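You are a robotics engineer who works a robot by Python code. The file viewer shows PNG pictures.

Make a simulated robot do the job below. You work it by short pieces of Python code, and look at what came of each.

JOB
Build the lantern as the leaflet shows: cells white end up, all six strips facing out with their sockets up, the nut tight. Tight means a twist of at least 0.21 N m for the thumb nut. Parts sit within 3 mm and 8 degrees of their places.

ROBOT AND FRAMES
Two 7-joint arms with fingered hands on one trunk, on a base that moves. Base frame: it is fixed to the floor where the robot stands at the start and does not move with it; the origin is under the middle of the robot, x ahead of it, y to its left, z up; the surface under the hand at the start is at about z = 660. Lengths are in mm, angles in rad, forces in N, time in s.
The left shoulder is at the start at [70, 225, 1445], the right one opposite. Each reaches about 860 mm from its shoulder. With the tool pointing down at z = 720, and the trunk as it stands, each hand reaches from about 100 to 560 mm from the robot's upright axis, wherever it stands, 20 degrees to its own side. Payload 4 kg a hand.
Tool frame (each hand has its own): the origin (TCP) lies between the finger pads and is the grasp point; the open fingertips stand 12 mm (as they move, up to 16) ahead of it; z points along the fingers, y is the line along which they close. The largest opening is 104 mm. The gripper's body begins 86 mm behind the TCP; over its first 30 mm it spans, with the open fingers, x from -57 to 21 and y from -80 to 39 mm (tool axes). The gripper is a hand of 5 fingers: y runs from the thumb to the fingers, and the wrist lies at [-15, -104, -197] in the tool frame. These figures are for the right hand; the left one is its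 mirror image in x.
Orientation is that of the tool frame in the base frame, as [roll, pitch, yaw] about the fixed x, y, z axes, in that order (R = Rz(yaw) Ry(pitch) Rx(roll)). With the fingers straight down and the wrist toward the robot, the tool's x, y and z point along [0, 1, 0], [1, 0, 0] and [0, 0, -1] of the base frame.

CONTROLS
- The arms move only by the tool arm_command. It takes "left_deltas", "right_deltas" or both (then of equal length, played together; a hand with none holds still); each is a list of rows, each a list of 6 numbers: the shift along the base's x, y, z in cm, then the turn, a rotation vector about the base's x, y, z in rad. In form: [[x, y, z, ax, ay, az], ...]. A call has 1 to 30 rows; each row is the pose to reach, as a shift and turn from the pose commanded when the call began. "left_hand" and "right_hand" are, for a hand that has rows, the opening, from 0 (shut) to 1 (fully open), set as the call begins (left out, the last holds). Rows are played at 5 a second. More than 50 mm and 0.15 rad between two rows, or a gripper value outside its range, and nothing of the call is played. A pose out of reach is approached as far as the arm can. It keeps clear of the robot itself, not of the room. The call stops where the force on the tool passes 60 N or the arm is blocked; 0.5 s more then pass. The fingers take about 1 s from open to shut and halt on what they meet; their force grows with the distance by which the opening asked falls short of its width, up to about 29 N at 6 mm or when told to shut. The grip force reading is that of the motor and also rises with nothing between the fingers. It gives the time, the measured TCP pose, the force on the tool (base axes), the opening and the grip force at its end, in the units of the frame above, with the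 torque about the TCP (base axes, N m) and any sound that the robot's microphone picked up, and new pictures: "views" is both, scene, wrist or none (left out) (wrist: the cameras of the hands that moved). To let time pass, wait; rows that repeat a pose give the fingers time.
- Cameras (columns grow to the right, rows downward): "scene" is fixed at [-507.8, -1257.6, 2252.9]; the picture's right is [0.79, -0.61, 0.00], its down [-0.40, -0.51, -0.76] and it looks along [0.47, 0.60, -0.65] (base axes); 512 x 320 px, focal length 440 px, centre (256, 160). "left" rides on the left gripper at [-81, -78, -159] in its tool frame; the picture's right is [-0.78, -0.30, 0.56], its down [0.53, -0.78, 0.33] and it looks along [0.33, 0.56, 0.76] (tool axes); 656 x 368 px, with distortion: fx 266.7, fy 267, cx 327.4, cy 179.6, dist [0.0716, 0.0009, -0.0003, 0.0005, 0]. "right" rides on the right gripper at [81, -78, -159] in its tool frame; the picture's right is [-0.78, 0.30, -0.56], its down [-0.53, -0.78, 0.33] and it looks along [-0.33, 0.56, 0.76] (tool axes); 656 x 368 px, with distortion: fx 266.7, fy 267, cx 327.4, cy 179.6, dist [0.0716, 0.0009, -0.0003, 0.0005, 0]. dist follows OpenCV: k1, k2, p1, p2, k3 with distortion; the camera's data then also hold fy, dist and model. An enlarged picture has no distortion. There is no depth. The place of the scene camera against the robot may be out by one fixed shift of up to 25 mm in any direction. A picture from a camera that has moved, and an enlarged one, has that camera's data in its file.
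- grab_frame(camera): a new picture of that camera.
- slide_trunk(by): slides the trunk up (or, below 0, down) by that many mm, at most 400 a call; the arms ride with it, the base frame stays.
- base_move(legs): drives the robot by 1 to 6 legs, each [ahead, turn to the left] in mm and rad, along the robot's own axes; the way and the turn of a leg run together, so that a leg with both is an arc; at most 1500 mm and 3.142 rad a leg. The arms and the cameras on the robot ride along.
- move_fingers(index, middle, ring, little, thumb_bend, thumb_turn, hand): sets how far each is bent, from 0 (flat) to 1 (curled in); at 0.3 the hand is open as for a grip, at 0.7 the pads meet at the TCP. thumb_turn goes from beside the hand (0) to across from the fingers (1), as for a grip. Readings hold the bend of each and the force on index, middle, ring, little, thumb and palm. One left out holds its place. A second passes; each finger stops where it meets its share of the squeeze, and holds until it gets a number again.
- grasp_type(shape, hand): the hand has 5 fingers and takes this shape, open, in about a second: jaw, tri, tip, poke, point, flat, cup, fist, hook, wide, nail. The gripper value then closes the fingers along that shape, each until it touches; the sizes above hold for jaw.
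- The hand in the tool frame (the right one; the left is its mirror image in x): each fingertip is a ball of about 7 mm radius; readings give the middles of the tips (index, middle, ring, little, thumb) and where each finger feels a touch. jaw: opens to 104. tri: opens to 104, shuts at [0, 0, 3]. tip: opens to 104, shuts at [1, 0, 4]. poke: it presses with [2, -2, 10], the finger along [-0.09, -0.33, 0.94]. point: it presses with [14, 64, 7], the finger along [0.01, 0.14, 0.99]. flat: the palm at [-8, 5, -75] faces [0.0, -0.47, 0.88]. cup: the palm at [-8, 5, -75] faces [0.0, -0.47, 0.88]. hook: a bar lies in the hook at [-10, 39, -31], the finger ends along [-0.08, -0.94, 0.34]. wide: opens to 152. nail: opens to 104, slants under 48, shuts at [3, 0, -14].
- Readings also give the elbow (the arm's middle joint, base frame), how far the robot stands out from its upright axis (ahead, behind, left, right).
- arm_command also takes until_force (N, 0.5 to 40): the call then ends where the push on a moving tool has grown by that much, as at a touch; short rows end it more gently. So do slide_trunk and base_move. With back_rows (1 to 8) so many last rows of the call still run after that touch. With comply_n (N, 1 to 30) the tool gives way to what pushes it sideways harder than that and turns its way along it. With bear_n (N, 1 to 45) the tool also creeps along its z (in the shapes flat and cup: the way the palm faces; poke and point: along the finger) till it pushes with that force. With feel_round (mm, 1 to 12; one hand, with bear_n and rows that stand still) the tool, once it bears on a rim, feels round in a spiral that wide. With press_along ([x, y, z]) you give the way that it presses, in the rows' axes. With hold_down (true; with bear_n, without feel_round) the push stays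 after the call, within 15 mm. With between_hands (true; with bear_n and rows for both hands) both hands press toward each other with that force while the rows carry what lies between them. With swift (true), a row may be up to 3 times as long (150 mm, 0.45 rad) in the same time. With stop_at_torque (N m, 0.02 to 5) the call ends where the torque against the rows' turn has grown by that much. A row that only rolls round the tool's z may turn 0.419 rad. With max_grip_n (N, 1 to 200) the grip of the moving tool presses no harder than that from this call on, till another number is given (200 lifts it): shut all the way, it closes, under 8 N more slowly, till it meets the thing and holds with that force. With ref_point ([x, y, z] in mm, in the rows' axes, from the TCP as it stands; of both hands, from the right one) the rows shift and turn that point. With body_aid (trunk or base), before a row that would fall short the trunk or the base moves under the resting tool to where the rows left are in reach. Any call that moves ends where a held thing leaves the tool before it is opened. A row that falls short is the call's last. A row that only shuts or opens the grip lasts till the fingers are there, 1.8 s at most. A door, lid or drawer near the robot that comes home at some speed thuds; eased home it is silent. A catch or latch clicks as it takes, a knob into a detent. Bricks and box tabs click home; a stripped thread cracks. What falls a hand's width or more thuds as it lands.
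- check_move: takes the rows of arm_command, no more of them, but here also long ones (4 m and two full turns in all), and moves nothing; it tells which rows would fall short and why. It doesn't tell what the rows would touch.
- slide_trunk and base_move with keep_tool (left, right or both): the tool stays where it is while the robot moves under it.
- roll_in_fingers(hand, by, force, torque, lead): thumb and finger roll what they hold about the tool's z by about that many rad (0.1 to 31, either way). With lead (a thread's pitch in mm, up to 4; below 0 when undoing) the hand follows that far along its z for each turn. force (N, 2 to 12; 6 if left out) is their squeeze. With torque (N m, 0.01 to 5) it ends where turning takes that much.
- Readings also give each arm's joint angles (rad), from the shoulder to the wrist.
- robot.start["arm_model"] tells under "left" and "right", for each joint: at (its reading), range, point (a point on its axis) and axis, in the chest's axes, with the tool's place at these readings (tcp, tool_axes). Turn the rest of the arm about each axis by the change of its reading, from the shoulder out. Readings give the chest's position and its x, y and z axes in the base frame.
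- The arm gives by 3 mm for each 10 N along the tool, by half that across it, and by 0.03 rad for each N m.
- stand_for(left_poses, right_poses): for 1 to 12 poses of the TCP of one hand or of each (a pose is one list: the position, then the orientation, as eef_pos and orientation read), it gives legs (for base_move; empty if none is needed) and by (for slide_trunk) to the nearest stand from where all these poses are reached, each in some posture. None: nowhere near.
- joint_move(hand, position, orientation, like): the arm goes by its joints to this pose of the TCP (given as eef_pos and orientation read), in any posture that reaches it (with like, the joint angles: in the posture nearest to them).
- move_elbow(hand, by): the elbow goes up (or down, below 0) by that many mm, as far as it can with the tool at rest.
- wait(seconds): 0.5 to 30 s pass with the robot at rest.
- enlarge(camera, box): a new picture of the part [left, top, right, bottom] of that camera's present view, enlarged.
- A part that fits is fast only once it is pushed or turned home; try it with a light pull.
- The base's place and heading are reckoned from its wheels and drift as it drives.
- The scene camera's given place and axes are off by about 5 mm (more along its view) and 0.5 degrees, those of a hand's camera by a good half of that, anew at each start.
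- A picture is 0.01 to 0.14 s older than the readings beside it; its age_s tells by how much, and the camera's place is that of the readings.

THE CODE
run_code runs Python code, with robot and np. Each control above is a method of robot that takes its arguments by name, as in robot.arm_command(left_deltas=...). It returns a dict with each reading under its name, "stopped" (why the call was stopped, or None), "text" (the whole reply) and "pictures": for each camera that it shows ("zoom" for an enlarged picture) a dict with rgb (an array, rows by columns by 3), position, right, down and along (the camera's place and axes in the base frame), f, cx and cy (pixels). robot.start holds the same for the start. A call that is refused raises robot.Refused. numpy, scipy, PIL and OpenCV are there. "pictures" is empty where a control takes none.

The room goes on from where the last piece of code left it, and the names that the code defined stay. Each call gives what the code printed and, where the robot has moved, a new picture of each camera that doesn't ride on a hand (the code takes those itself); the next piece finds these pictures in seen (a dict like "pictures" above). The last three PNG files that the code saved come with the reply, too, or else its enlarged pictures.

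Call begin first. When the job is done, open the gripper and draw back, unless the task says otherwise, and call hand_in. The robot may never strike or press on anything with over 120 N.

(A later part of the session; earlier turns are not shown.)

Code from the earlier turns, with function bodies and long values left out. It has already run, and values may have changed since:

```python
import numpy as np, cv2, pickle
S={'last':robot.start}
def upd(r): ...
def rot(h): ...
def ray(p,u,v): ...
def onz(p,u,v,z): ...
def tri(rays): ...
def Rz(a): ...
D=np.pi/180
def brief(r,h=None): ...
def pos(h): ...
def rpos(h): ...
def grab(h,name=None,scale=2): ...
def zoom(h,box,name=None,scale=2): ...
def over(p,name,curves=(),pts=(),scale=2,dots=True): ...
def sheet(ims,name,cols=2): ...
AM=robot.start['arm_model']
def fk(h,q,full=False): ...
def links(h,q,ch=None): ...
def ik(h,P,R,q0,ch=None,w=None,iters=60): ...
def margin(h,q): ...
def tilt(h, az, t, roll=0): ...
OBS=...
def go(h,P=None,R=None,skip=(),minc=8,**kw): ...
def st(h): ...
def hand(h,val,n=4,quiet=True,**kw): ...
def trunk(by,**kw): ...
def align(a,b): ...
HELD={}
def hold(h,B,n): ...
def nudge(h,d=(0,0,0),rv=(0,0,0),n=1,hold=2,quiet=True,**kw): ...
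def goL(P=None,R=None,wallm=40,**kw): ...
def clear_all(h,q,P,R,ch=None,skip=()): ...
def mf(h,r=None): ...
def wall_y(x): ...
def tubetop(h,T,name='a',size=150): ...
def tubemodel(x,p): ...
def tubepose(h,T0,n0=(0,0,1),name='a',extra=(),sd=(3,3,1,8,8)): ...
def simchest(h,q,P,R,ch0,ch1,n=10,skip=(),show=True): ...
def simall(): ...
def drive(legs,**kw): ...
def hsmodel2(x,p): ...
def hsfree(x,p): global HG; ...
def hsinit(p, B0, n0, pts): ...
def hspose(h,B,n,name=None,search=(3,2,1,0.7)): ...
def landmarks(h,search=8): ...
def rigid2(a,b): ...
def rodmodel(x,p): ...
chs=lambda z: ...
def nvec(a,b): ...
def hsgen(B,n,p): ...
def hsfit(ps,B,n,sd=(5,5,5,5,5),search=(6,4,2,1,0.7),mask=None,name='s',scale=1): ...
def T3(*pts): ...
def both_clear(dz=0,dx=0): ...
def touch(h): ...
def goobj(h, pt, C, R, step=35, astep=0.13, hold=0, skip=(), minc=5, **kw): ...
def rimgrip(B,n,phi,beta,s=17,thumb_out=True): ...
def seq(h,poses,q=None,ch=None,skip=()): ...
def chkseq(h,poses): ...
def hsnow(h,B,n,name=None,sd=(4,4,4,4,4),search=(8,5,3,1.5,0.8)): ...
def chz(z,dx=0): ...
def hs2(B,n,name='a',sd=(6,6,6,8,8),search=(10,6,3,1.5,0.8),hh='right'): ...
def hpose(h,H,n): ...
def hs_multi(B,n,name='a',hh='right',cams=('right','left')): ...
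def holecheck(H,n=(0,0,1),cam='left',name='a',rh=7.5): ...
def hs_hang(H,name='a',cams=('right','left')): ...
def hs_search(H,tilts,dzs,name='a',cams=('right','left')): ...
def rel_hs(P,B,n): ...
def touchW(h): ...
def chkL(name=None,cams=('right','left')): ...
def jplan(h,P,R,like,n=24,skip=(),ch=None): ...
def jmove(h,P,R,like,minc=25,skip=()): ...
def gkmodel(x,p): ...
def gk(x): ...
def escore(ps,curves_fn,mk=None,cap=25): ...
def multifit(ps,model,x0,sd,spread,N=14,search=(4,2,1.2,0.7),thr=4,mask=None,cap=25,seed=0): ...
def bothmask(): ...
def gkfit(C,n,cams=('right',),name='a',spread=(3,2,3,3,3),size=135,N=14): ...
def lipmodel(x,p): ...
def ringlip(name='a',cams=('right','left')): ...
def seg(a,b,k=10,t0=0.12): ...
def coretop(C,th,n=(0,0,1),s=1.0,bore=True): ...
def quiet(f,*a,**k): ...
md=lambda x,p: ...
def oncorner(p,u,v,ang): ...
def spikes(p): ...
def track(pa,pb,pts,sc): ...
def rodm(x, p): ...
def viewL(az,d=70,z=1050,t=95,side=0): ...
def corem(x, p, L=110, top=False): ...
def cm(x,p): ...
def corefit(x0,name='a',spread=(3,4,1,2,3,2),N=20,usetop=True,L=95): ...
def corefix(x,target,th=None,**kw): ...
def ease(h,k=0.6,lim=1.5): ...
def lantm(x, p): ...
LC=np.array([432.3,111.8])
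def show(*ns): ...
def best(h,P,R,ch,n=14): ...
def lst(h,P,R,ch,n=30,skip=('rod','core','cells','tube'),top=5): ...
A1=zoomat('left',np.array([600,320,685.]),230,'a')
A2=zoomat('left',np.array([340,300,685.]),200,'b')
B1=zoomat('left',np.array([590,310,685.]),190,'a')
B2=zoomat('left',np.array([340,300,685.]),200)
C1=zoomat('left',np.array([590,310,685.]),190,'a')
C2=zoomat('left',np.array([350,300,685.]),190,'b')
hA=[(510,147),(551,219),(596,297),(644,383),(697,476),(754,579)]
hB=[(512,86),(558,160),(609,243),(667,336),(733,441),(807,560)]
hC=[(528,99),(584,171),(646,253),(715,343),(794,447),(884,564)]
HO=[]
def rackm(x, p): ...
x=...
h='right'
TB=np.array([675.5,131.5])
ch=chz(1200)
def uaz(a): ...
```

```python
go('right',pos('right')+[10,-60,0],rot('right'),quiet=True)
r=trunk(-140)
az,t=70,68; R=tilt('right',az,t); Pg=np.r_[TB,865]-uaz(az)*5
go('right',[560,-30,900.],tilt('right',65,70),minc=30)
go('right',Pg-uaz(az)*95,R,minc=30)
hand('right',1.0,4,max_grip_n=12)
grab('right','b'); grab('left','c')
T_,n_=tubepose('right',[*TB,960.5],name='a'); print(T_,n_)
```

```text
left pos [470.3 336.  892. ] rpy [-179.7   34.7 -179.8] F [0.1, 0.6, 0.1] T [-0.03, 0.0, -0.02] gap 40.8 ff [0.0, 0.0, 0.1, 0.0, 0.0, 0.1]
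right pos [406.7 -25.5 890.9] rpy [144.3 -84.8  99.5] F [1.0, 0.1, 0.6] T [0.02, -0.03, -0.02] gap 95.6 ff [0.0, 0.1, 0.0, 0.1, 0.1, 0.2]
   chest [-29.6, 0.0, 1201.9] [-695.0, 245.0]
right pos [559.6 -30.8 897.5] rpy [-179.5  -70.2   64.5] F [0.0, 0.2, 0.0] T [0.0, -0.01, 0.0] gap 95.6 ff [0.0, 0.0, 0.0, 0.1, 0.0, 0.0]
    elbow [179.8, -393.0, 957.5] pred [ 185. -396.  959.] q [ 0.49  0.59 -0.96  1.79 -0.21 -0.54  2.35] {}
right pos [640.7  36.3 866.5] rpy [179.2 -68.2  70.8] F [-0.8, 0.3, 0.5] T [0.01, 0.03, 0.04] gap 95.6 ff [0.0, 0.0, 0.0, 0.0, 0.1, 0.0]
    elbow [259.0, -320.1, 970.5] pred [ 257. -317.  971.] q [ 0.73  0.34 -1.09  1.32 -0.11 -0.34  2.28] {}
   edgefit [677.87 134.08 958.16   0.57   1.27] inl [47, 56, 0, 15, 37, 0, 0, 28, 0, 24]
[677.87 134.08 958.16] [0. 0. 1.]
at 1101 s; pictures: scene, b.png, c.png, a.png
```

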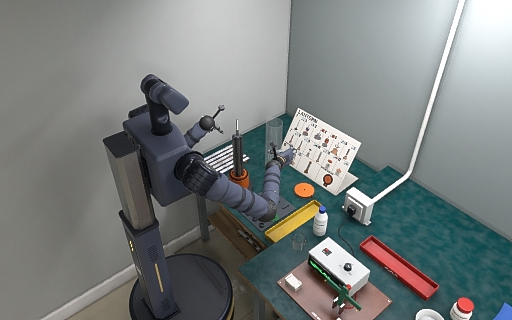

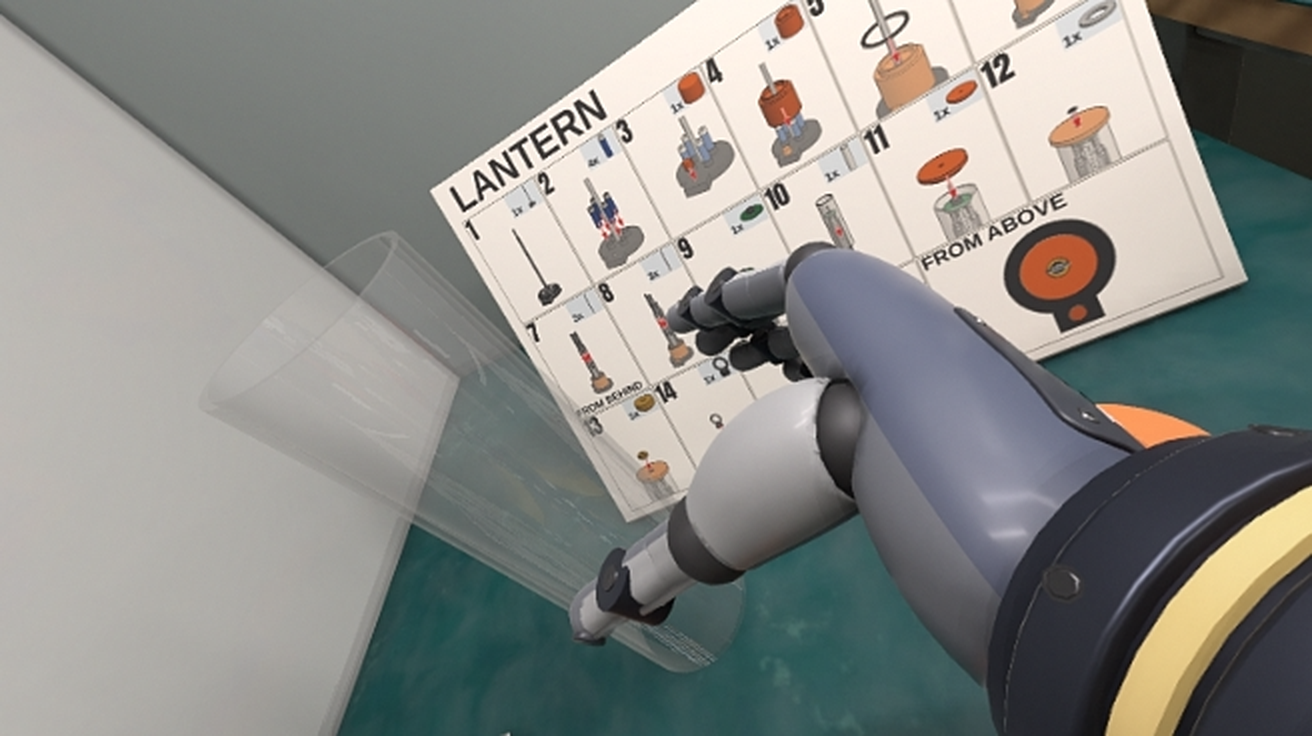

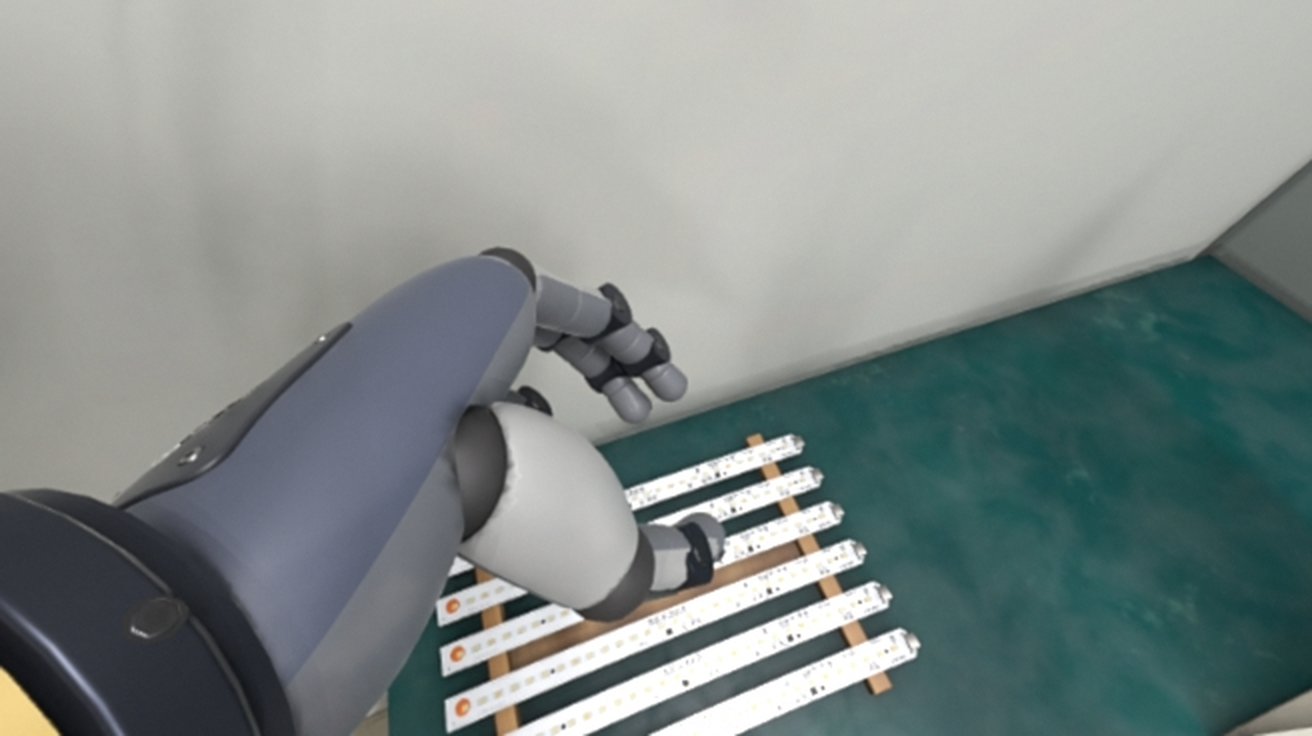

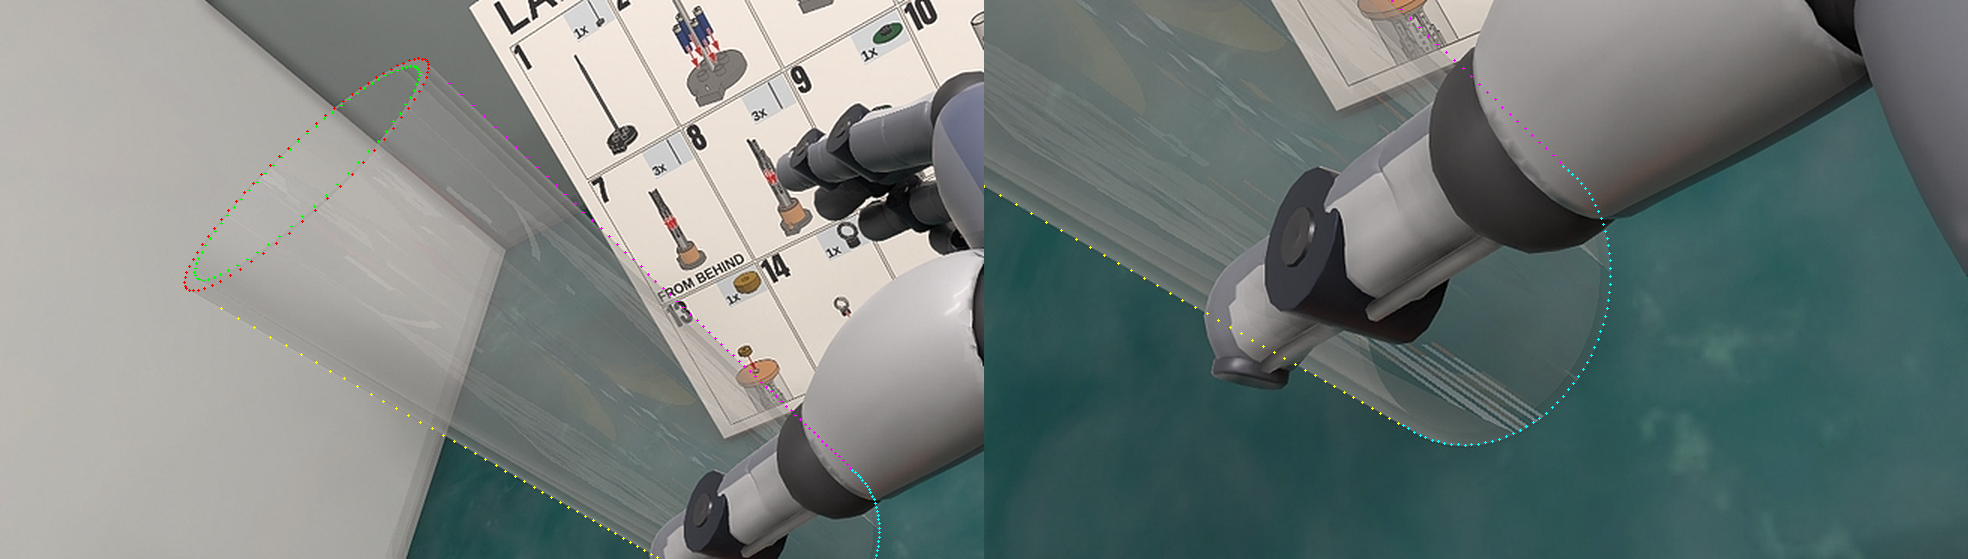

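```python
TB=np.array([677.0,133.0]); Pg=np.r_[TB,865]-uaz(az)*5-R[:,1]*0.5
go('right',Pg-uaz(az)*45,R,skip=('tube',),minc=25,quiet=True)
go('right',Pg,R,skip=('tube',),minc=25,step=10,hold=2)
print(S['last']['right_fingertips'])
T_,n_=tubepose('right',[*TB,959.5],name='a'); print(T_,n_)
C_=T_-n_*(T_[2]-pos('right')[2]); print('axis in tool',rot('right').T@(C_-rpos('right')))
grab('right','b');
```

```text
right pos [674.7 128.6 865.7] rpy [179.9 -67.8  70.2] F [-0.4, 0.4, -0.6] T [0.0, 0.01, 0.01] gap 101.6 ff [0.0, 0.0, 0.0, 0.0, 0.0, 0.0]
    elbow [286.1, -219.8, 983.4] pred [ 284. -217.  979.] q [ 0.82  0.03 -1.09  0.95 -0.2  -0.29  2.31] {}
[[6.6, 57.9, 3.3], [-11.1, 59.1, 4.2], [-28.1, 59.7, 2.0], [-43.1, 55.0, -17.6], [0.0, -59.9, 1.4]]
   edgefit [676.89 131.88 959.88   0.52   0.64] inl [53, 58, 0, 6, 32, 0, 0, 21, 0, 29]
[676.89 131.88 959.88] [0. 0. 1.]
axis in tool [0.83 0.85 3.53]
at 1103 s; pictures: scene, a.png, b.png
```

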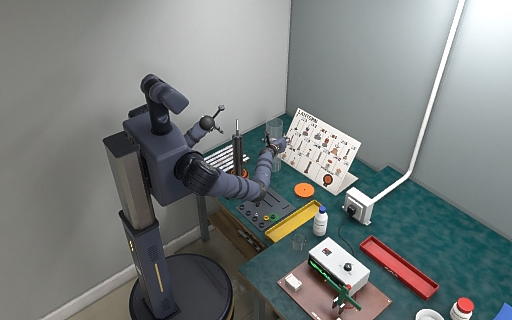

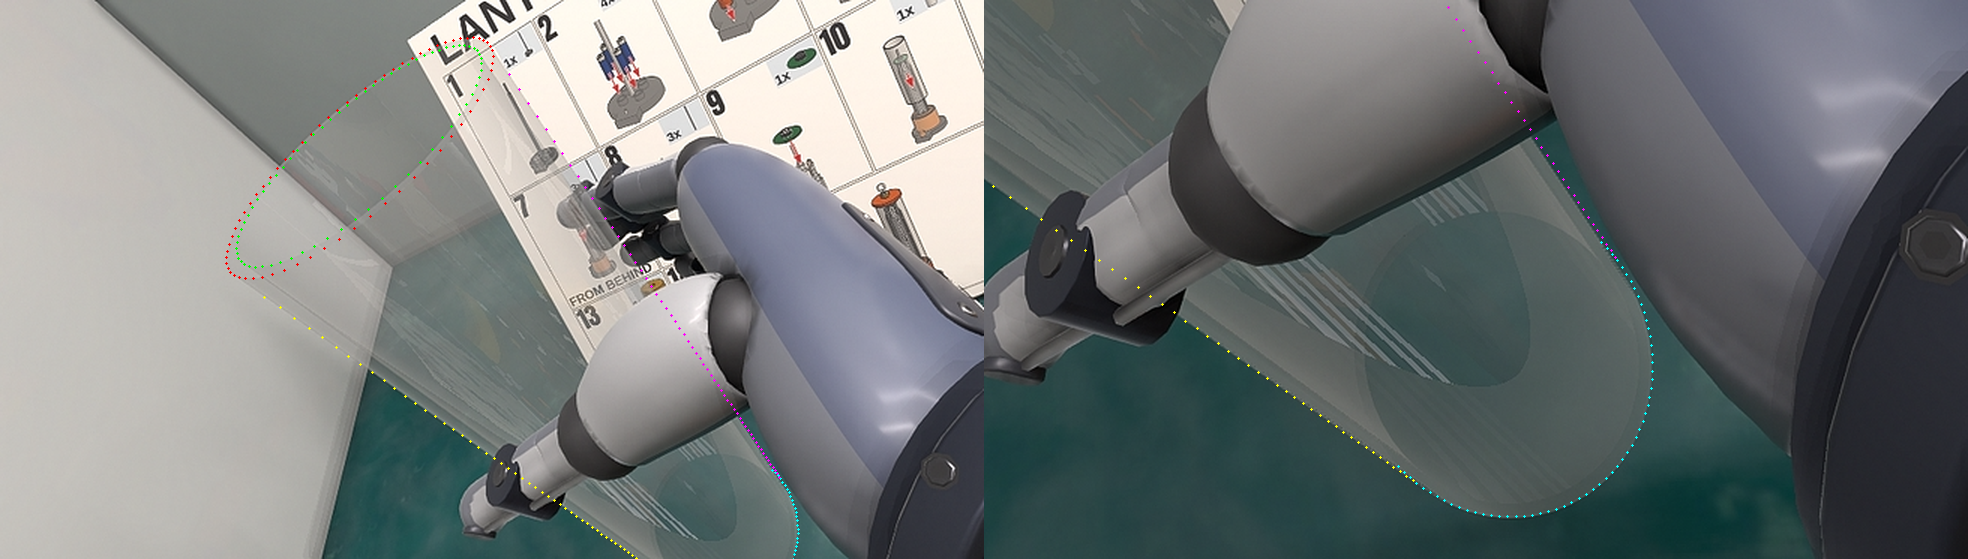

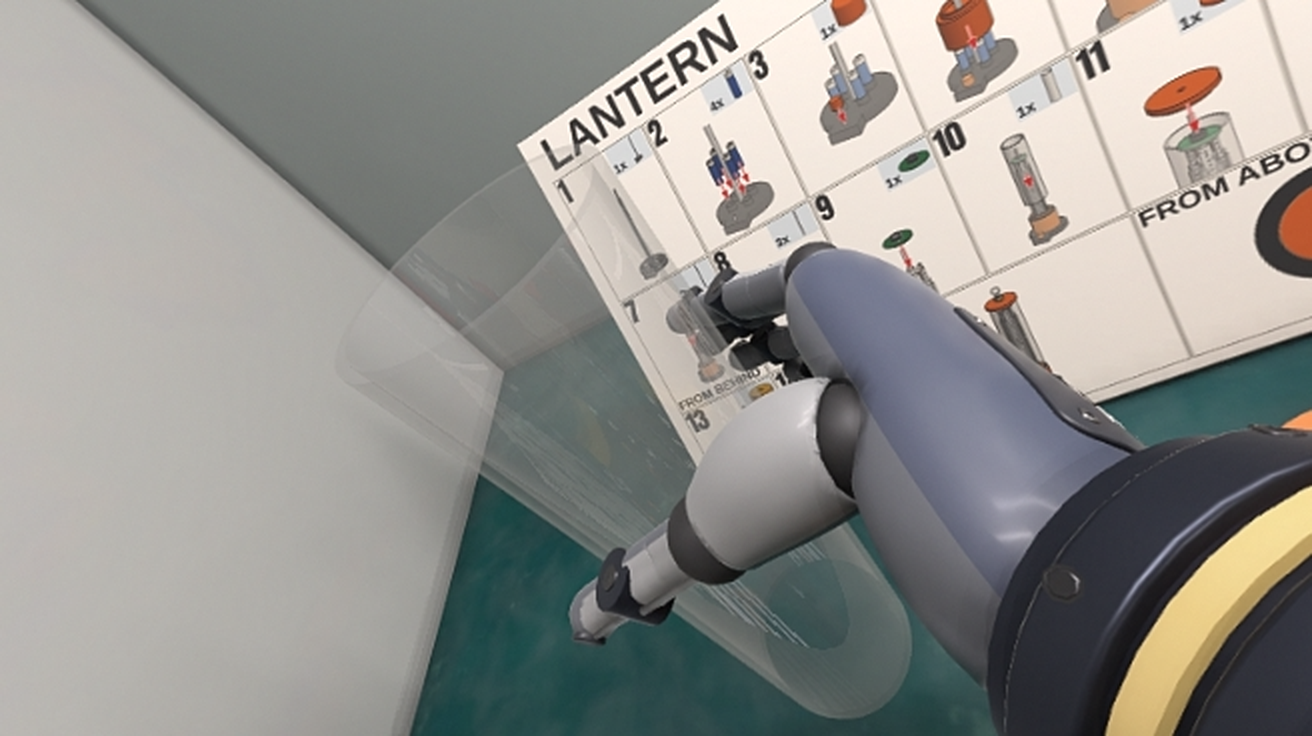

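```python
nudge('right',R[:,1]*1.3,n=1,hold=1)
for v in (0.88,0.83):
    r=hand('right',v,3,max_grip_n=10); brief(r,'right')
r=hand('right',0.0,5,max_grip_n=10); brief(r,'right'); print(r['right_fingertips'],r['right_touch'])
T_,n_=tubepose('right',[*TB,959.5],name='a'); print(T_,n_*100)
C_=T_-n_*(T_[2]-pos('right')[2]); print('axis in tool',rot('right').T@(C_-rpos('right')))
```

```text
right pos [675.5 127.9 867. ] rpy [179.9 -67.8  70.2] F [0.3, -0.9, 0.4] T [0.0, 0.0, 0.0] gap 90.3 ff [0.1, 0.0, 0.0, 0.0, 0.0, 0.1]
right pos [675.4 127.9 867. ] rpy [179.9 -67.8  70.2] F [0.3, -0.1, -0.1] T [0.01, -0.03, -0.01] gap 86.6 ff [0.0, 0.0, 0.0, 0.0, 0.0, 0.0]
right pos [675.4 128.  867.1] rpy [179.9 -67.7  70.2] F [-0.5, 0.7, 0.3] T [-0.04, 0.0, 0.0] gap 80.1 ff [5.6, 2.7, 1.6, 0.1, 10.0, 0.0]
[[5.6, 45.7, 3.7], [-10.5, 47.4, 4.3], [-28.0, 45.5, 0.2], [-41.2, 39.7, -10.9], [-0.1, -48.6, 3.1]] [[6.4, 41.1, 3.2], [-11.2, 41.3, 3.6], [-27.2, 40.8, 1.5], None, [-0.2, -43.1, 3.4]]
   edgefit [677.13 131.2  959.35   1.14   0.55] inl [55, 52, 0, 9, 32, 0, 0, 34, 0, 28]
[677.13 131.2  959.35] [  0.38   0.18 100.  ]
axis in tool [-0.23  0.26  3.68]
at 1107 s; pictures: scene, a.png
```

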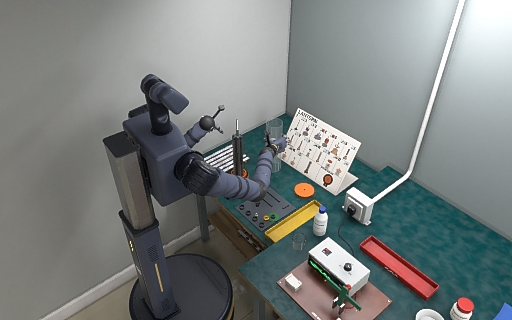

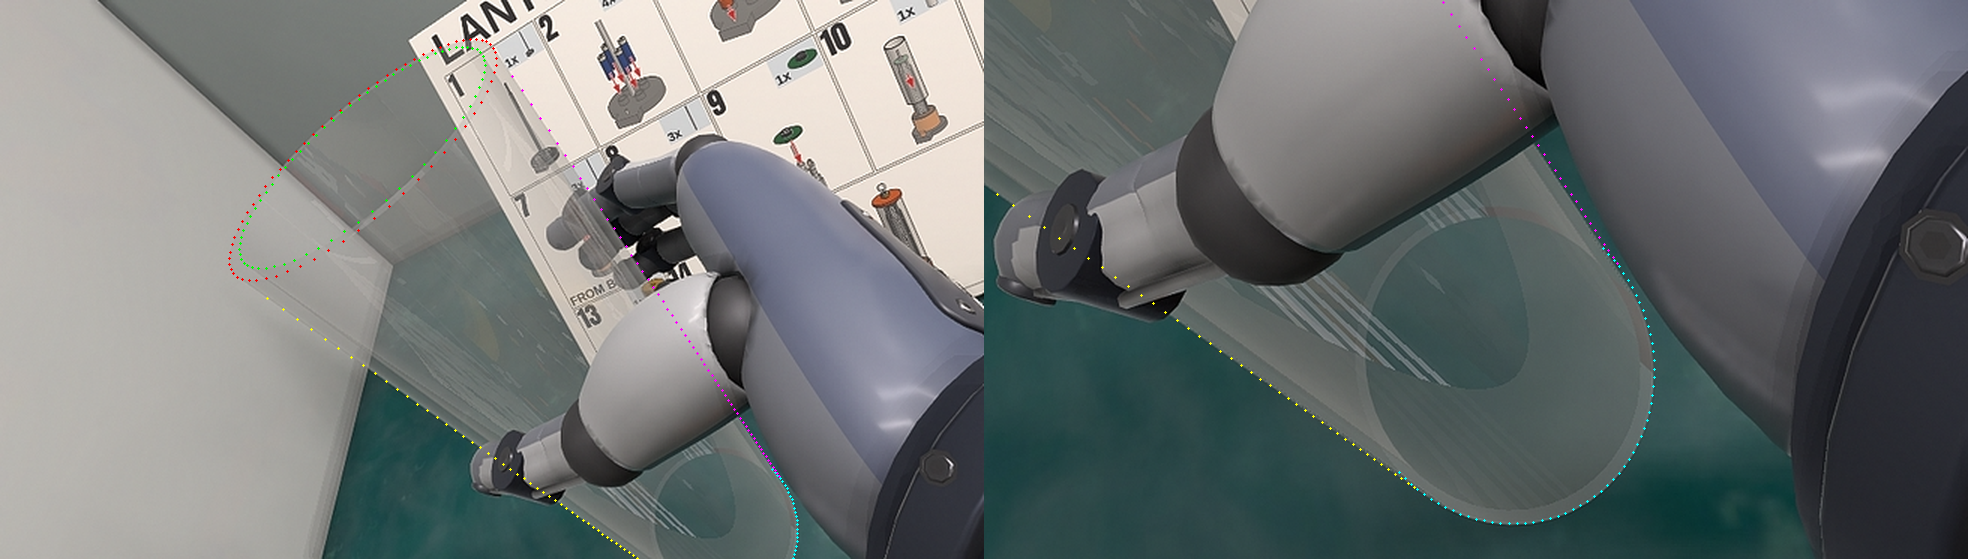

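```python
def tubechk(name='a'):
    pt,nn=HELD['right']; T0=pos('right')+rot('right')@pt; n0=rot('right')@nn
    T_,n_=tubepose('right',T0,n0,name=name); C_=T_-n_*(T_[2]-pos('right')[2])
    print('top',T_,'lean',n_[:2]*100,'foot',T_-300*n_,'axis in tool',rot('right').T@(C_-rpos('right')),mf('right'),S['last']['right_finger_forces'] if 'right_finger_forces' in S['last'] else '')
    hold('right',T_,n_); return T_,n_
hold('right',T_,n_)
r=nudge('right',(0,0,9),n=4,hold=4); brief(r,'right')
tubechk()
upd(robot.wait(seconds=3)); tubechk()
```

```text
right pos [676.2 128.9 873.3] rpy [-179.9  -67.7   70. ] F [0.2, -0.4, -2.9] T [-0.02, 0.0, 0.0] gap 80.1 ff [5.6, 2.9, 1.5, 0.0, 9.7, 0.0]
   edgefit [676.69 130.85 967.63  -0.06  -0.51] inl [56, 50, 0, 11, 33, 0, 0, 38, 0, 28]
top [676.69 130.85 967.63] lean [-0.02 -0.17] foot [676.74 131.36 667.63] axis in tool [ 1.76 -0.25  1.61] [-0.05 -0.46 -2.69] 
   edgefit [676.78 130.74 967.8    0.38  -0.98] inl [49, 53, 0, 11, 34, 0, 0, 32, 0, 29]
top [676.78 130.74 967.8 ] lean [ 0.13 -0.33] foot [676.4  131.72 667.8 ] axis in tool [ 1.72 -0.27  1.54] [-0.01  0.06 -2.51]
at 1111 s; pictures: scene, a.png
```

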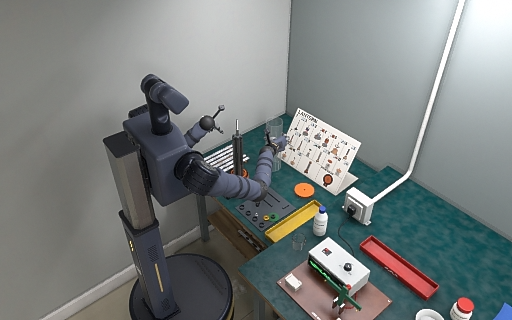

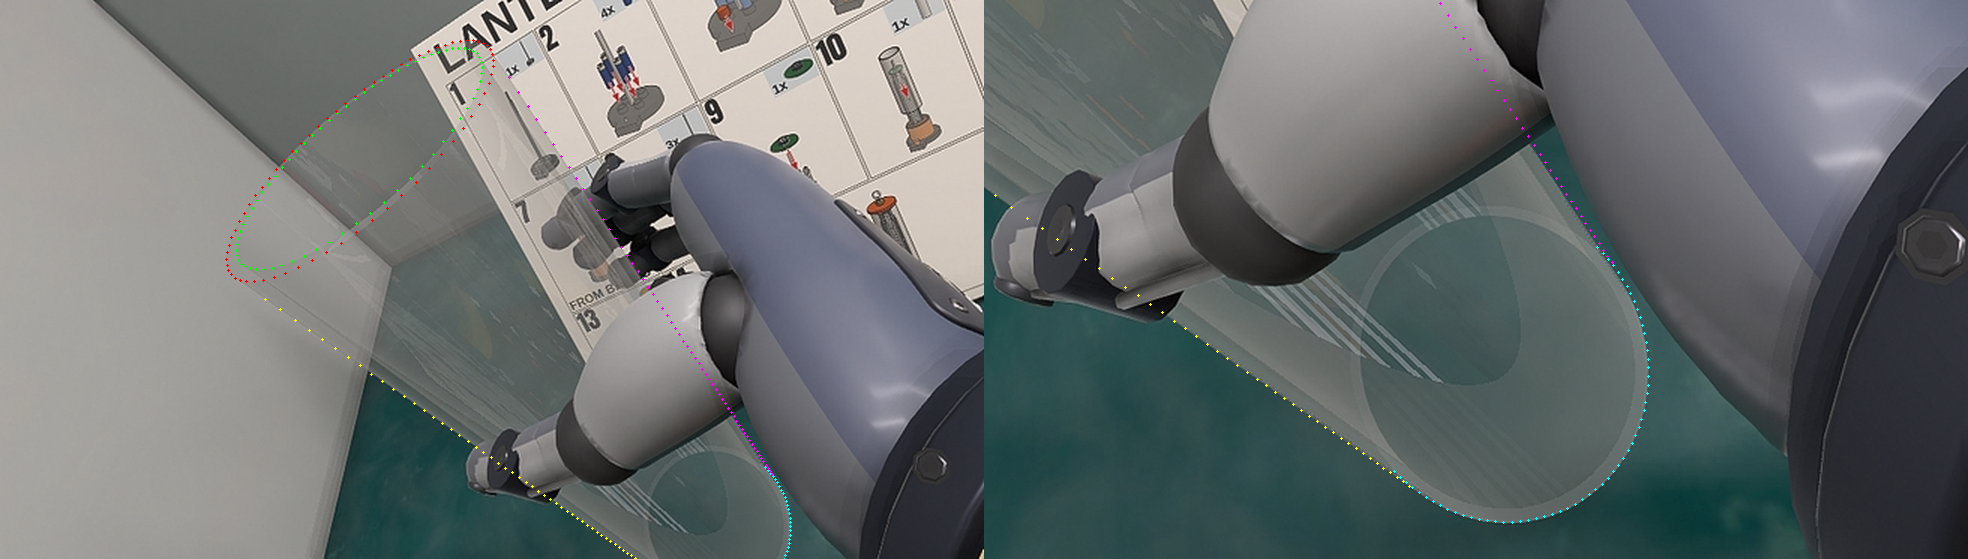

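```python
pt,nn=HELD['right']
Rn=Rz(-10*D)@rot('right')
goobj('right',pt,[655,15,970],Rn,step=8,astep=0.03,hold=2,skip=('tube',),minc=25)
T_,n_=tubechk()
Rn=align(n_,(0,0,1))@rot('right')
goobj('right',HELD['right'][0],[655,15,965],Rn,step=4,astep=0.02,hold=1,skip=('tube',),minc=25)
r=nudge('right',(0,0,-8),n=8,hold=0,until_force=2.5); print(r['stopped'])
upd(robot.wait(seconds=0.6)); T_,n_=tubechk()
```

```text
edgefit [655.41  15.25 969.93   0.95  -1.47] inl [53, 54, 0, 5, 28, 0, 0, 36, 0, 29]
top [655.41  15.25 969.93] lean [ 0.32 -0.49] foot [654.46  16.73 669.94] axis in tool [1.08 0.1  2.24] [-0.2  -0.32 -2.8 ] 
STOPPED stopped in row 8 (right hand): the force on the tool changed by as much as was asked; the commanded pose now lies on the row's line, as far along as the tool got
stopped in row 8 (right hand): the force on the tool changed by as much as was asked; the commanded pose now lies on the row's line, as far along as the tool got
   edgefit [654.66  14.69 960.86  -0.53  -1.97] inl [50, 51, 0, 9, 32, 0, 0, 32, 0, 29]
top [654.66  14.69 960.86] lean [-0.18 -0.66] foot [655.19  16.66 660.86] axis in tool [ 1.33 -1.38  3.22] [ 0.3   0.35 -0.24]
at 1119 s; pictures: scene, a.png
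```

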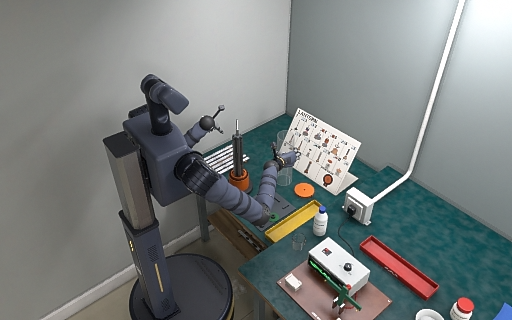

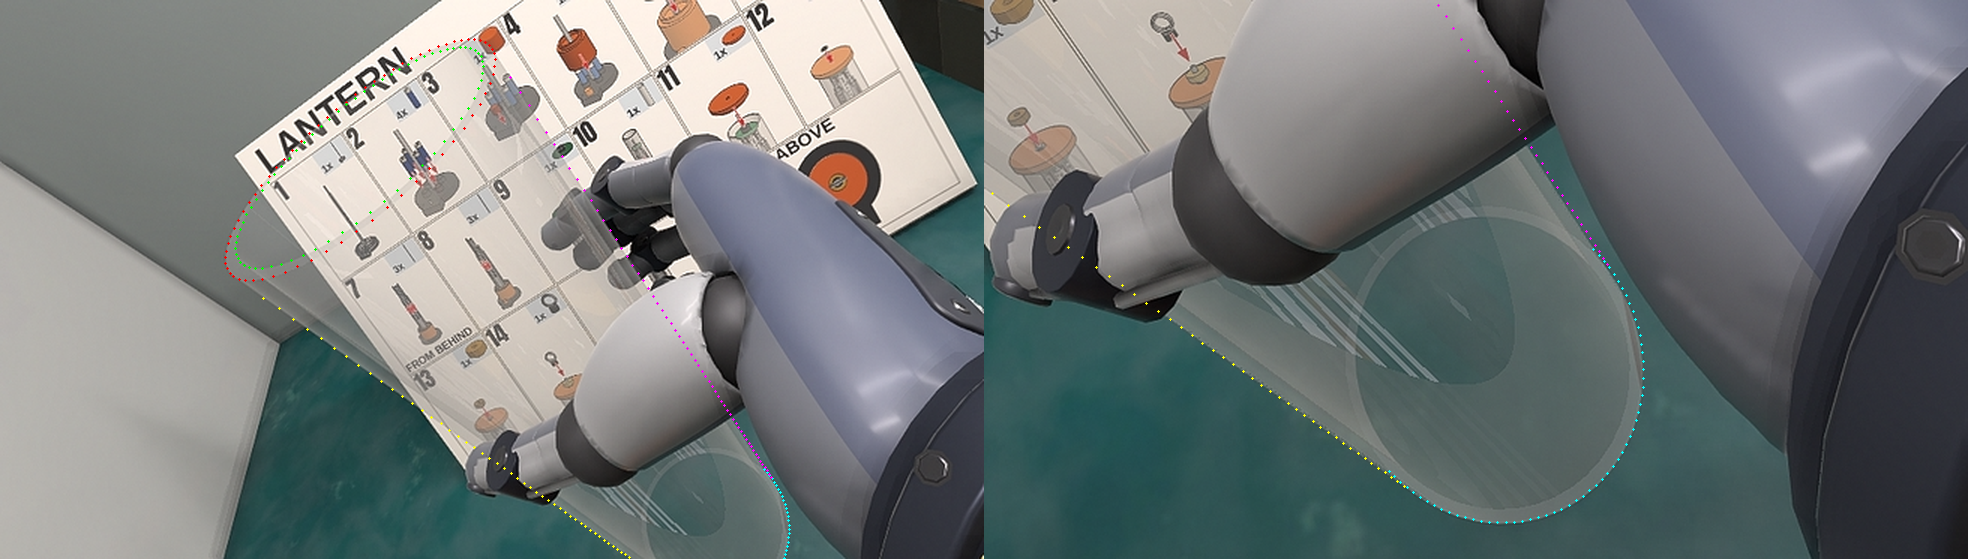

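```python
hand('right',0.86,3); r=hand('right',1.0,4); brief(r,'right')
T_,n_=tubechk(None) if False else tubepose('right',[655,16.5,960.5],name='a'); print(T_,n_*100)
p1=zoom('right',[255,130,375,200]); p2=zoom('right',[255,190,375,260])
sheet([over(p1,None,scale=1.4),over(p2,None,scale=1.4)],'b')
TB=(T_-150*n_)[:2]; OBS['tube']=(TB[0],TB[1],45,660,962)
zt=rot('right')[:,2]; u=np.r_[zt[:2],0]; u/=np.linalg.norm(u)
C_=np.r_[TB,pos('right')[2]]; print('axis in tool',rot('right').T@(C_-rpos('right')))
nudge('right',-u*95,n=6,hold=1)
T_,n_=tubepose('right',[*TB,960.5],name='a'); print(T_,n_*100)
```

```text
right pos [654.5  11.6 867.1] rpy [179.6 -67.7  60.7] F [-0.5, -0.3, 0.6] T [0.0, -0.01, 0.02] gap 99.7 ff [0.0, 0.0, 0.0, 0.0, 0.0, 0.0]
   edgefit [655.22  17.53 960.65   0.12   1.  ] inl [59, 51, 0, 4, 30, 0, 0, 24, 0, 28]
[655.22  17.53 960.65] [  0.04   0.33 100.  ]
axis in tool [ 2.01 -2.12  4.62]
   edgefit [656.07  17.87 960.55  -0.21   0.27] inl [47, 35, 0, 34, 39, 0, 0, 10, 2, 25]
[656.07  17.87 960.55] [ -0.07   0.09 100.  ]
at 1124 s; pictures: scene, b.png, a.png
```

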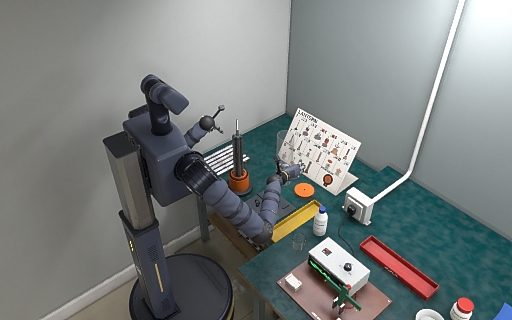

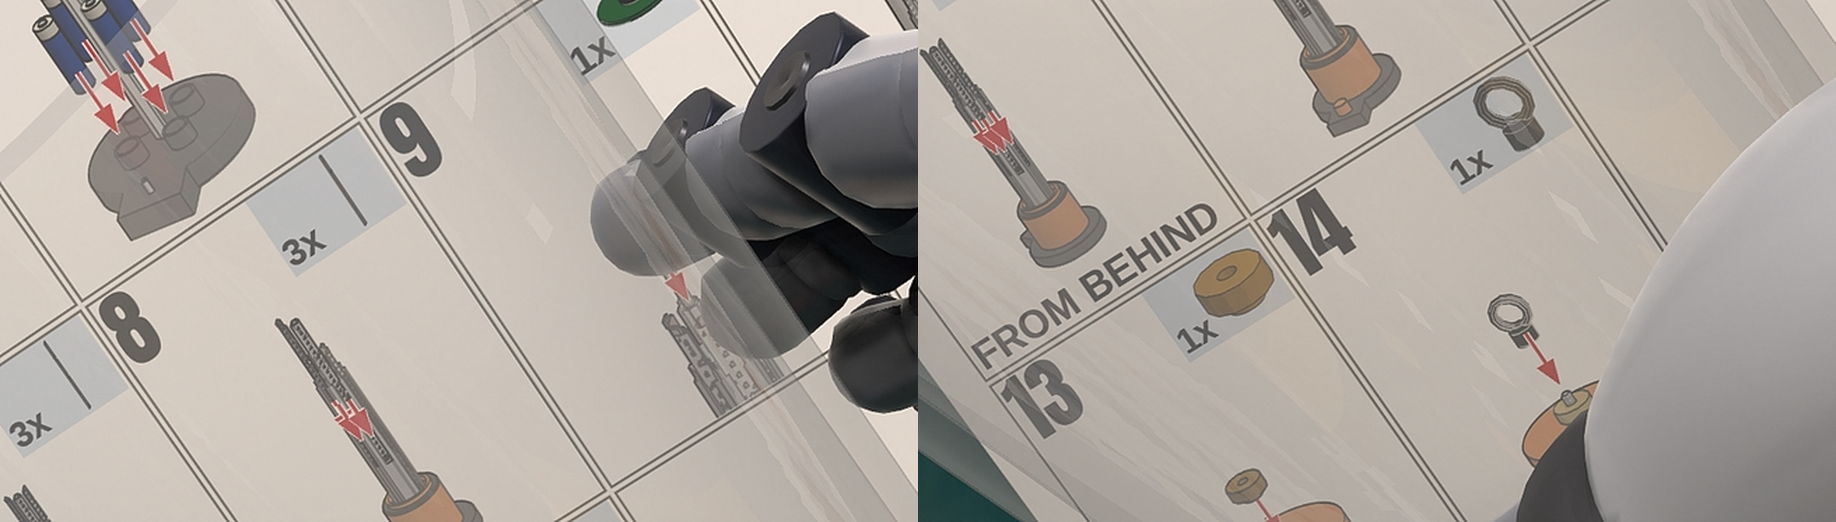

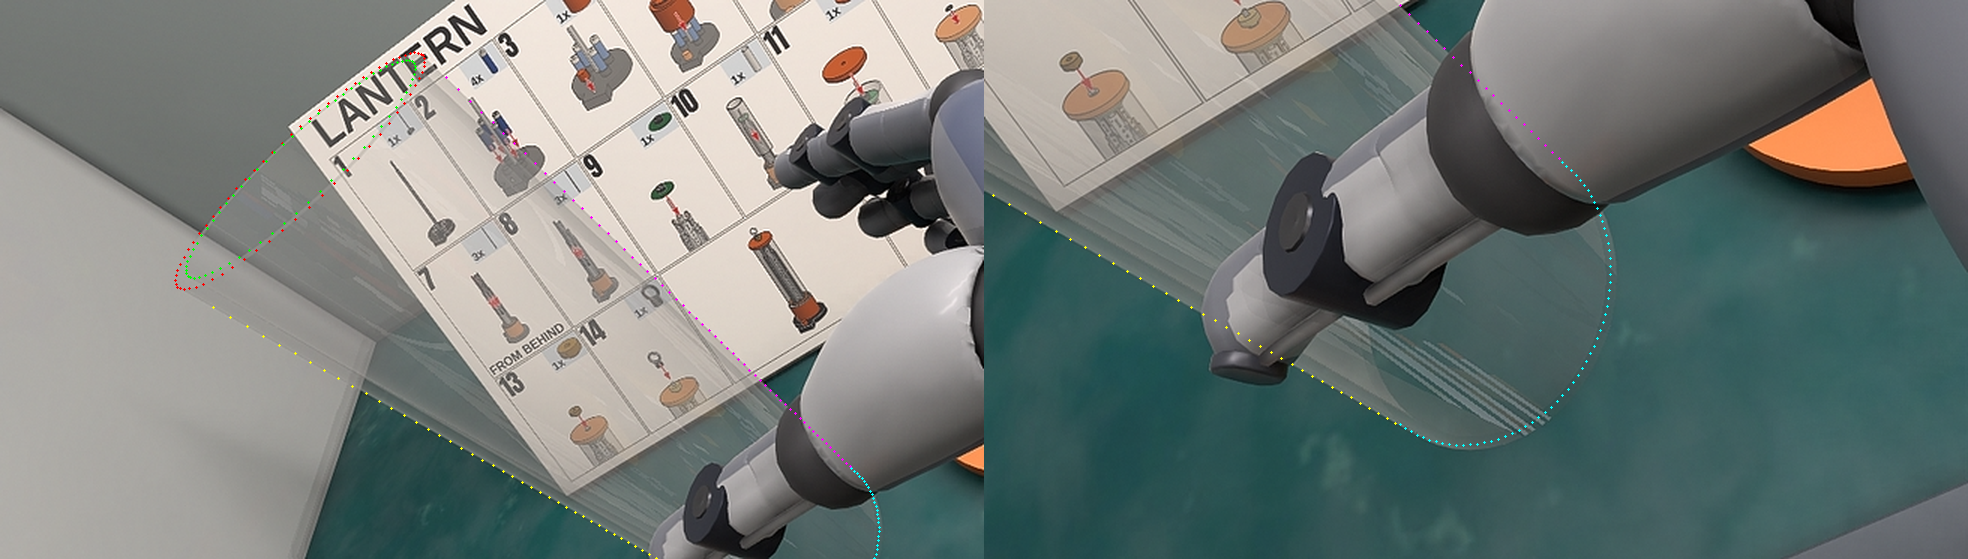

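```python
TB=np.array([655.6,17.4]); OBS['tube']=(TB[0],TB[1],45,660,962)
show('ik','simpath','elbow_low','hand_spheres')
go('right',[520,-70,960.],tilt('right',62,72),minc=30)
PV=np.r_[LC,1040]-uaz(65)*95
go('right',PV,tilt('right',65,75),minc=30)
h='left'
q=seq('left',[(np.array([593,266,800.]),tilt('left',2.5,0)),(np.array([593,266,675.]),tilt('left',2.5,0))])
```

```text
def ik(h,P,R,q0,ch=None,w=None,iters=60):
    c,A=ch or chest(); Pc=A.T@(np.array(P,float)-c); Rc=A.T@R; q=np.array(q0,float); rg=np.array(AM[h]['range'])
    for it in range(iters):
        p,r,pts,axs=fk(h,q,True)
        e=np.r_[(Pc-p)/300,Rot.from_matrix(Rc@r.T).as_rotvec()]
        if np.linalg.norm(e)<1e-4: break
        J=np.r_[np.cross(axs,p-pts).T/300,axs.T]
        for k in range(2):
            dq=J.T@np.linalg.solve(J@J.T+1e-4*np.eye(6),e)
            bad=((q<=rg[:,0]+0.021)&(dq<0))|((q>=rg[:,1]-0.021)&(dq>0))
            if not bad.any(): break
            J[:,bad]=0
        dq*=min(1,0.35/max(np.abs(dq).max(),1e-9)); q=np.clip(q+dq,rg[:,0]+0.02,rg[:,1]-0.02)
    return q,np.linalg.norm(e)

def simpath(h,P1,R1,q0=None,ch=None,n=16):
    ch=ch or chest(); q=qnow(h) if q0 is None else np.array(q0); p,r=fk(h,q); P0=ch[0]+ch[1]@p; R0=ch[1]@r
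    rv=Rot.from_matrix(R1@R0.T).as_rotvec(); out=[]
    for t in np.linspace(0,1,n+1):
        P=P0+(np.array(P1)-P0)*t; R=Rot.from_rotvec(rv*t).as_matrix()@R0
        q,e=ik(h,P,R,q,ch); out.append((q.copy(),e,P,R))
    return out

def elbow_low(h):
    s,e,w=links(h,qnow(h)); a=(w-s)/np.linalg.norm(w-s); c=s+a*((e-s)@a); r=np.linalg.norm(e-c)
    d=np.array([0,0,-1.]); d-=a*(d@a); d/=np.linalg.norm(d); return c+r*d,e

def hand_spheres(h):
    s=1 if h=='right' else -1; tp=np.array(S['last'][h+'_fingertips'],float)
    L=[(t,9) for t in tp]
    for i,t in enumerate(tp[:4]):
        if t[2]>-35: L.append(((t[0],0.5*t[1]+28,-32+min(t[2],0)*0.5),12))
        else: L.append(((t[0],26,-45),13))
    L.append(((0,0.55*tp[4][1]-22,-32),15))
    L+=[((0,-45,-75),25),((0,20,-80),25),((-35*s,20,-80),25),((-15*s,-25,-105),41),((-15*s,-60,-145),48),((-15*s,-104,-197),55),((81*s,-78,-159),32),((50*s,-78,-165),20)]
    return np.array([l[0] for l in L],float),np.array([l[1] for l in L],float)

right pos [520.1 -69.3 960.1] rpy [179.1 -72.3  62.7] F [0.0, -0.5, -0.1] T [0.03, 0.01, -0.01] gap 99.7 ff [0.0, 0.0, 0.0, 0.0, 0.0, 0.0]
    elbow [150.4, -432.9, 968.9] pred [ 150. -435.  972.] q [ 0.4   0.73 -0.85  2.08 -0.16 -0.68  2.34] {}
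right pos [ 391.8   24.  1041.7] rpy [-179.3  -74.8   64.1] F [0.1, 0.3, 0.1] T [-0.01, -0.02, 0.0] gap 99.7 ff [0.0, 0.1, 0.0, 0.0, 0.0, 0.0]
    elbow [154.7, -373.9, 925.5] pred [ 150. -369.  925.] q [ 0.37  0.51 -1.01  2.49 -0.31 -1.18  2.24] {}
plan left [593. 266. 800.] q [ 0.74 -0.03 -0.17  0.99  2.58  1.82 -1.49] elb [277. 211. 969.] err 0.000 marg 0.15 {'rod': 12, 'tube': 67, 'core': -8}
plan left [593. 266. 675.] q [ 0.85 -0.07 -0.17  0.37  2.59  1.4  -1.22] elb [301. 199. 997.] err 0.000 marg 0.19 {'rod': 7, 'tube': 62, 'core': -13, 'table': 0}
at 1127 s; pictures: scene
```

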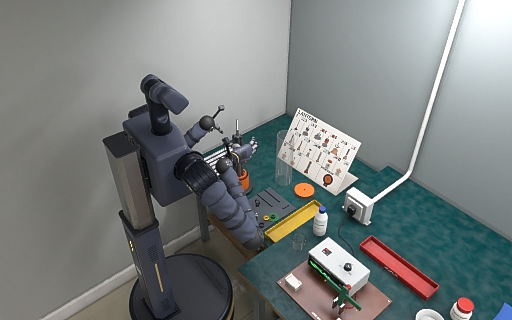

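```python
def swivels(h,P,R,q0,ch,n=40,st=0.06):
    # walk the null space both ways
    q,e=ik(h,P,R,q0,ch); out=[q] if e<1e-3 else []
    if not out: return []
    rg=np.array(AM[h]['range'])
    for sg in (1,-1):
        qq=q.copy(); prev=None
        for k in range(n):
            p,r,pts,axs=fk(h,qq,True); J=np.r_[np.cross(axs,p-pts).T/300,axs.T]; v=np.linalg.svd(J)[2][-1]
            v=v*(np.sign(v[2])*sg if prev is None else np.sign(v@prev)); prev=v
            q2=qq+st*v
            if ((q2<rg[:,0]+0.03)|(q2>rg[:,1]-0.03)).any(): break
            qq,e=ik(h,P,R,q2,ch)
            if e>1e-3: break
            out=out+[qq] if sg>0 else [qq]+out
    return out
def bestsw(h,P,R,q0,ch,skip=('table',),w=150):
    b=None
    for q in swivels(h,P,R,q0,ch):
        cl=clear_all(h,q,P,R,ch,skip); s=min(min(cl.values()),margin(h,q).min()*w*2)
        if b is None or s>b[0]: b=(s,q,links(h,q,ch)[1],{k:round(v) for k,v in cl.items() if v<60},margin(h,q).min())
    return b
qB=[0.5,0.1,-0.3,1.0,2.6,1.5,-1.4]; qA=[0.5,0.3,-0.6,1.1,-0.1,-1.6,1.9]
for y in (266,411):
  for bx,cz in ((-30,1200),(-30,1100),(40,1200),(40,1300),(90,1300),(90,1200)):
    ch=(np.array([bx,0,cz]),np.eye(3))
    for nm,q0 in (('B',qB),('A',qA)):
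        b=bestsw('left',np.array([593,y,675.]),tilt('left',2.5,0),q0,ch)
        print(y,bx,cz,nm,None if b is None else (np.round(b[1],2).tolist(),b[2].round().tolist(),b[3],round(b[4],2)))
```

```text
266 -30 1200 B ([0.87, -0.04, -0.4, 0.35, 2.81, 1.4, -1.17], [304.0, 205.0, 1002.0], {'rod': 10, 'core': -10}, np.float64(0.06))
266 -30 1200 A ([1.05, 0.07, -1.71, 0.35, 0.93, -1.34, 2.18], [325.0, 227.0, 1034.0], {'rod': 23, 'core': 3}, np.float64(0.31))
266 -30 1100 B ([0.76, 0.05, -0.37, 0.91, 2.8, 1.8, -1.36], [281.0, 235.0, 874.0], {'rod': 23, 'cells': 59, 'core': 3}, np.float64(0.06))
266 -30 1100 A ([1.28, 0.32, -1.81, 0.91, 1.05, -1.58, 2.35], [344.0, 311.0, 1003.0], {'core': 42}, np.float64(0.43))
266 40 1200 B ([0.52, 0.09, -0.43, 1.01, 2.82, 1.69, -1.23], [289.0, 248.0, 923.0], {'rod': 30, 'core': 10}, np.float64(0.04))
266 40 1200 A ([1.17, 0.34, -2.01, 1.02, 1.09, -1.42, 2.58], [398.0, 317.0, 1068.0], {'core': 55}, np.float64(0.42))
266 40 1300 B ([0.75, -0.06, -0.48, 0.2, 2.81, 1.2, -1.0], [347.0, 197.0, 1072.0], {'rod': 8, 'core': -12}, np.float64(0.05))
266 40 1300 A ([0.84, -0.0, -1.67, 0.21, 0.81, -1.17, 2.26], [355.0, 205.0, 1080.0], {'rod': 13, 'core': -7}, np.float64(0.17))
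266 90 1300 B ([0.43, 0.07, -0.46, 0.8, 2.8, 1.45, -1.07], [314.0, 238.0, 1008.0], {'rod': 27, 'core': 7}, np.float64(0.06))
266 90 1300 A ([0.93, 0.25, -1.98, 0.8, 0.97, -1.28, 2.62], [415.0, 290.0, 1100.0], {'core': 49}, np.float64(0.39))
266 90 1200 B ([0.35, 0.14, -0.42, 1.27, 2.8, 1.79, -1.23], [290.0, 263.0, 899.0], {'rod': 37, 'core': 17}, np.float64(0.06))
266 90 1200 A ([1.24, 0.4, -2.16, 1.27, 1.13, -1.4, 2.78], [449.0, 339.0, 1089.0], {}, np.float64(0.23))
411 -30 1200 B ([0.9, 0.16, -0.27, 0.28, 2.79, 1.22, -1.36], [307.0, 274.0, 1011.0], {'wall': 12}, np.float64(0.08))
411 -30 1200 A ([1.12, 0.23, -2.3, 0.29, 1.54, -1.09, 2.01], [326.0, 286.0, 1047.0], {'wall': 12}, np.float64(0.25))
411 -30 1100 B ([0.75, 0.25, -0.21, 0.9, 2.82, 1.64, -1.56], [272.0, 302.0, 878.0], {'wall': 12}, np.float64(0.04))
411 -30 1100 A ([1.43, 0.5, -2.22, 0.9, 1.33, -1.27, 2.22], [333.0, 368.0, 1047.0], {'wall': 12}, np.float64(0.35))
411 40 1200 B ([0.48, 0.25, -0.17, 1.0, 2.79, 1.51, -1.46], [277.0, 302.0, 925.0], {'wall': 12}, np.float64(0.07))
411 40 1200 A ([1.26, 0.54, -2.24, 1.0, 1.2, -1.16, 2.44], [384.0, 380.0, 1099.0], {'wall': 12}, np.float64(0.32))
411 40 1300 B None
411 40 1300 A None
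411 90 1300 B ([0.41, 0.24, -0.25, 0.78, 2.81, 1.27, -1.28], [306.0, 299.0, 1013.0], {'wall': 12}, np.float64(0.06))
411 90 1300 A ([1.04, 0.42, -2.33, 0.78, 1.23, -0.98, 2.52], [418.0, 346.0, 1132.0], {'wall': 12}, np.float64(0.24))
411 90 1200 B ([0.3, 0.28, -0.14, 1.26, 2.81, 1.59, -1.48], [274.0, 314.0, 903.0], {'wall': 12}, np.float64(0.05))
411 90 1200 A ([0.41, 0.54, -0.6, 1.26, 0.08, -1.63, 1.96], [291.0, 386.0, 943.0], {'wall': 12}, np.float64(0.37))
at 1127 s; pictures: none, as the robot has not moved
```

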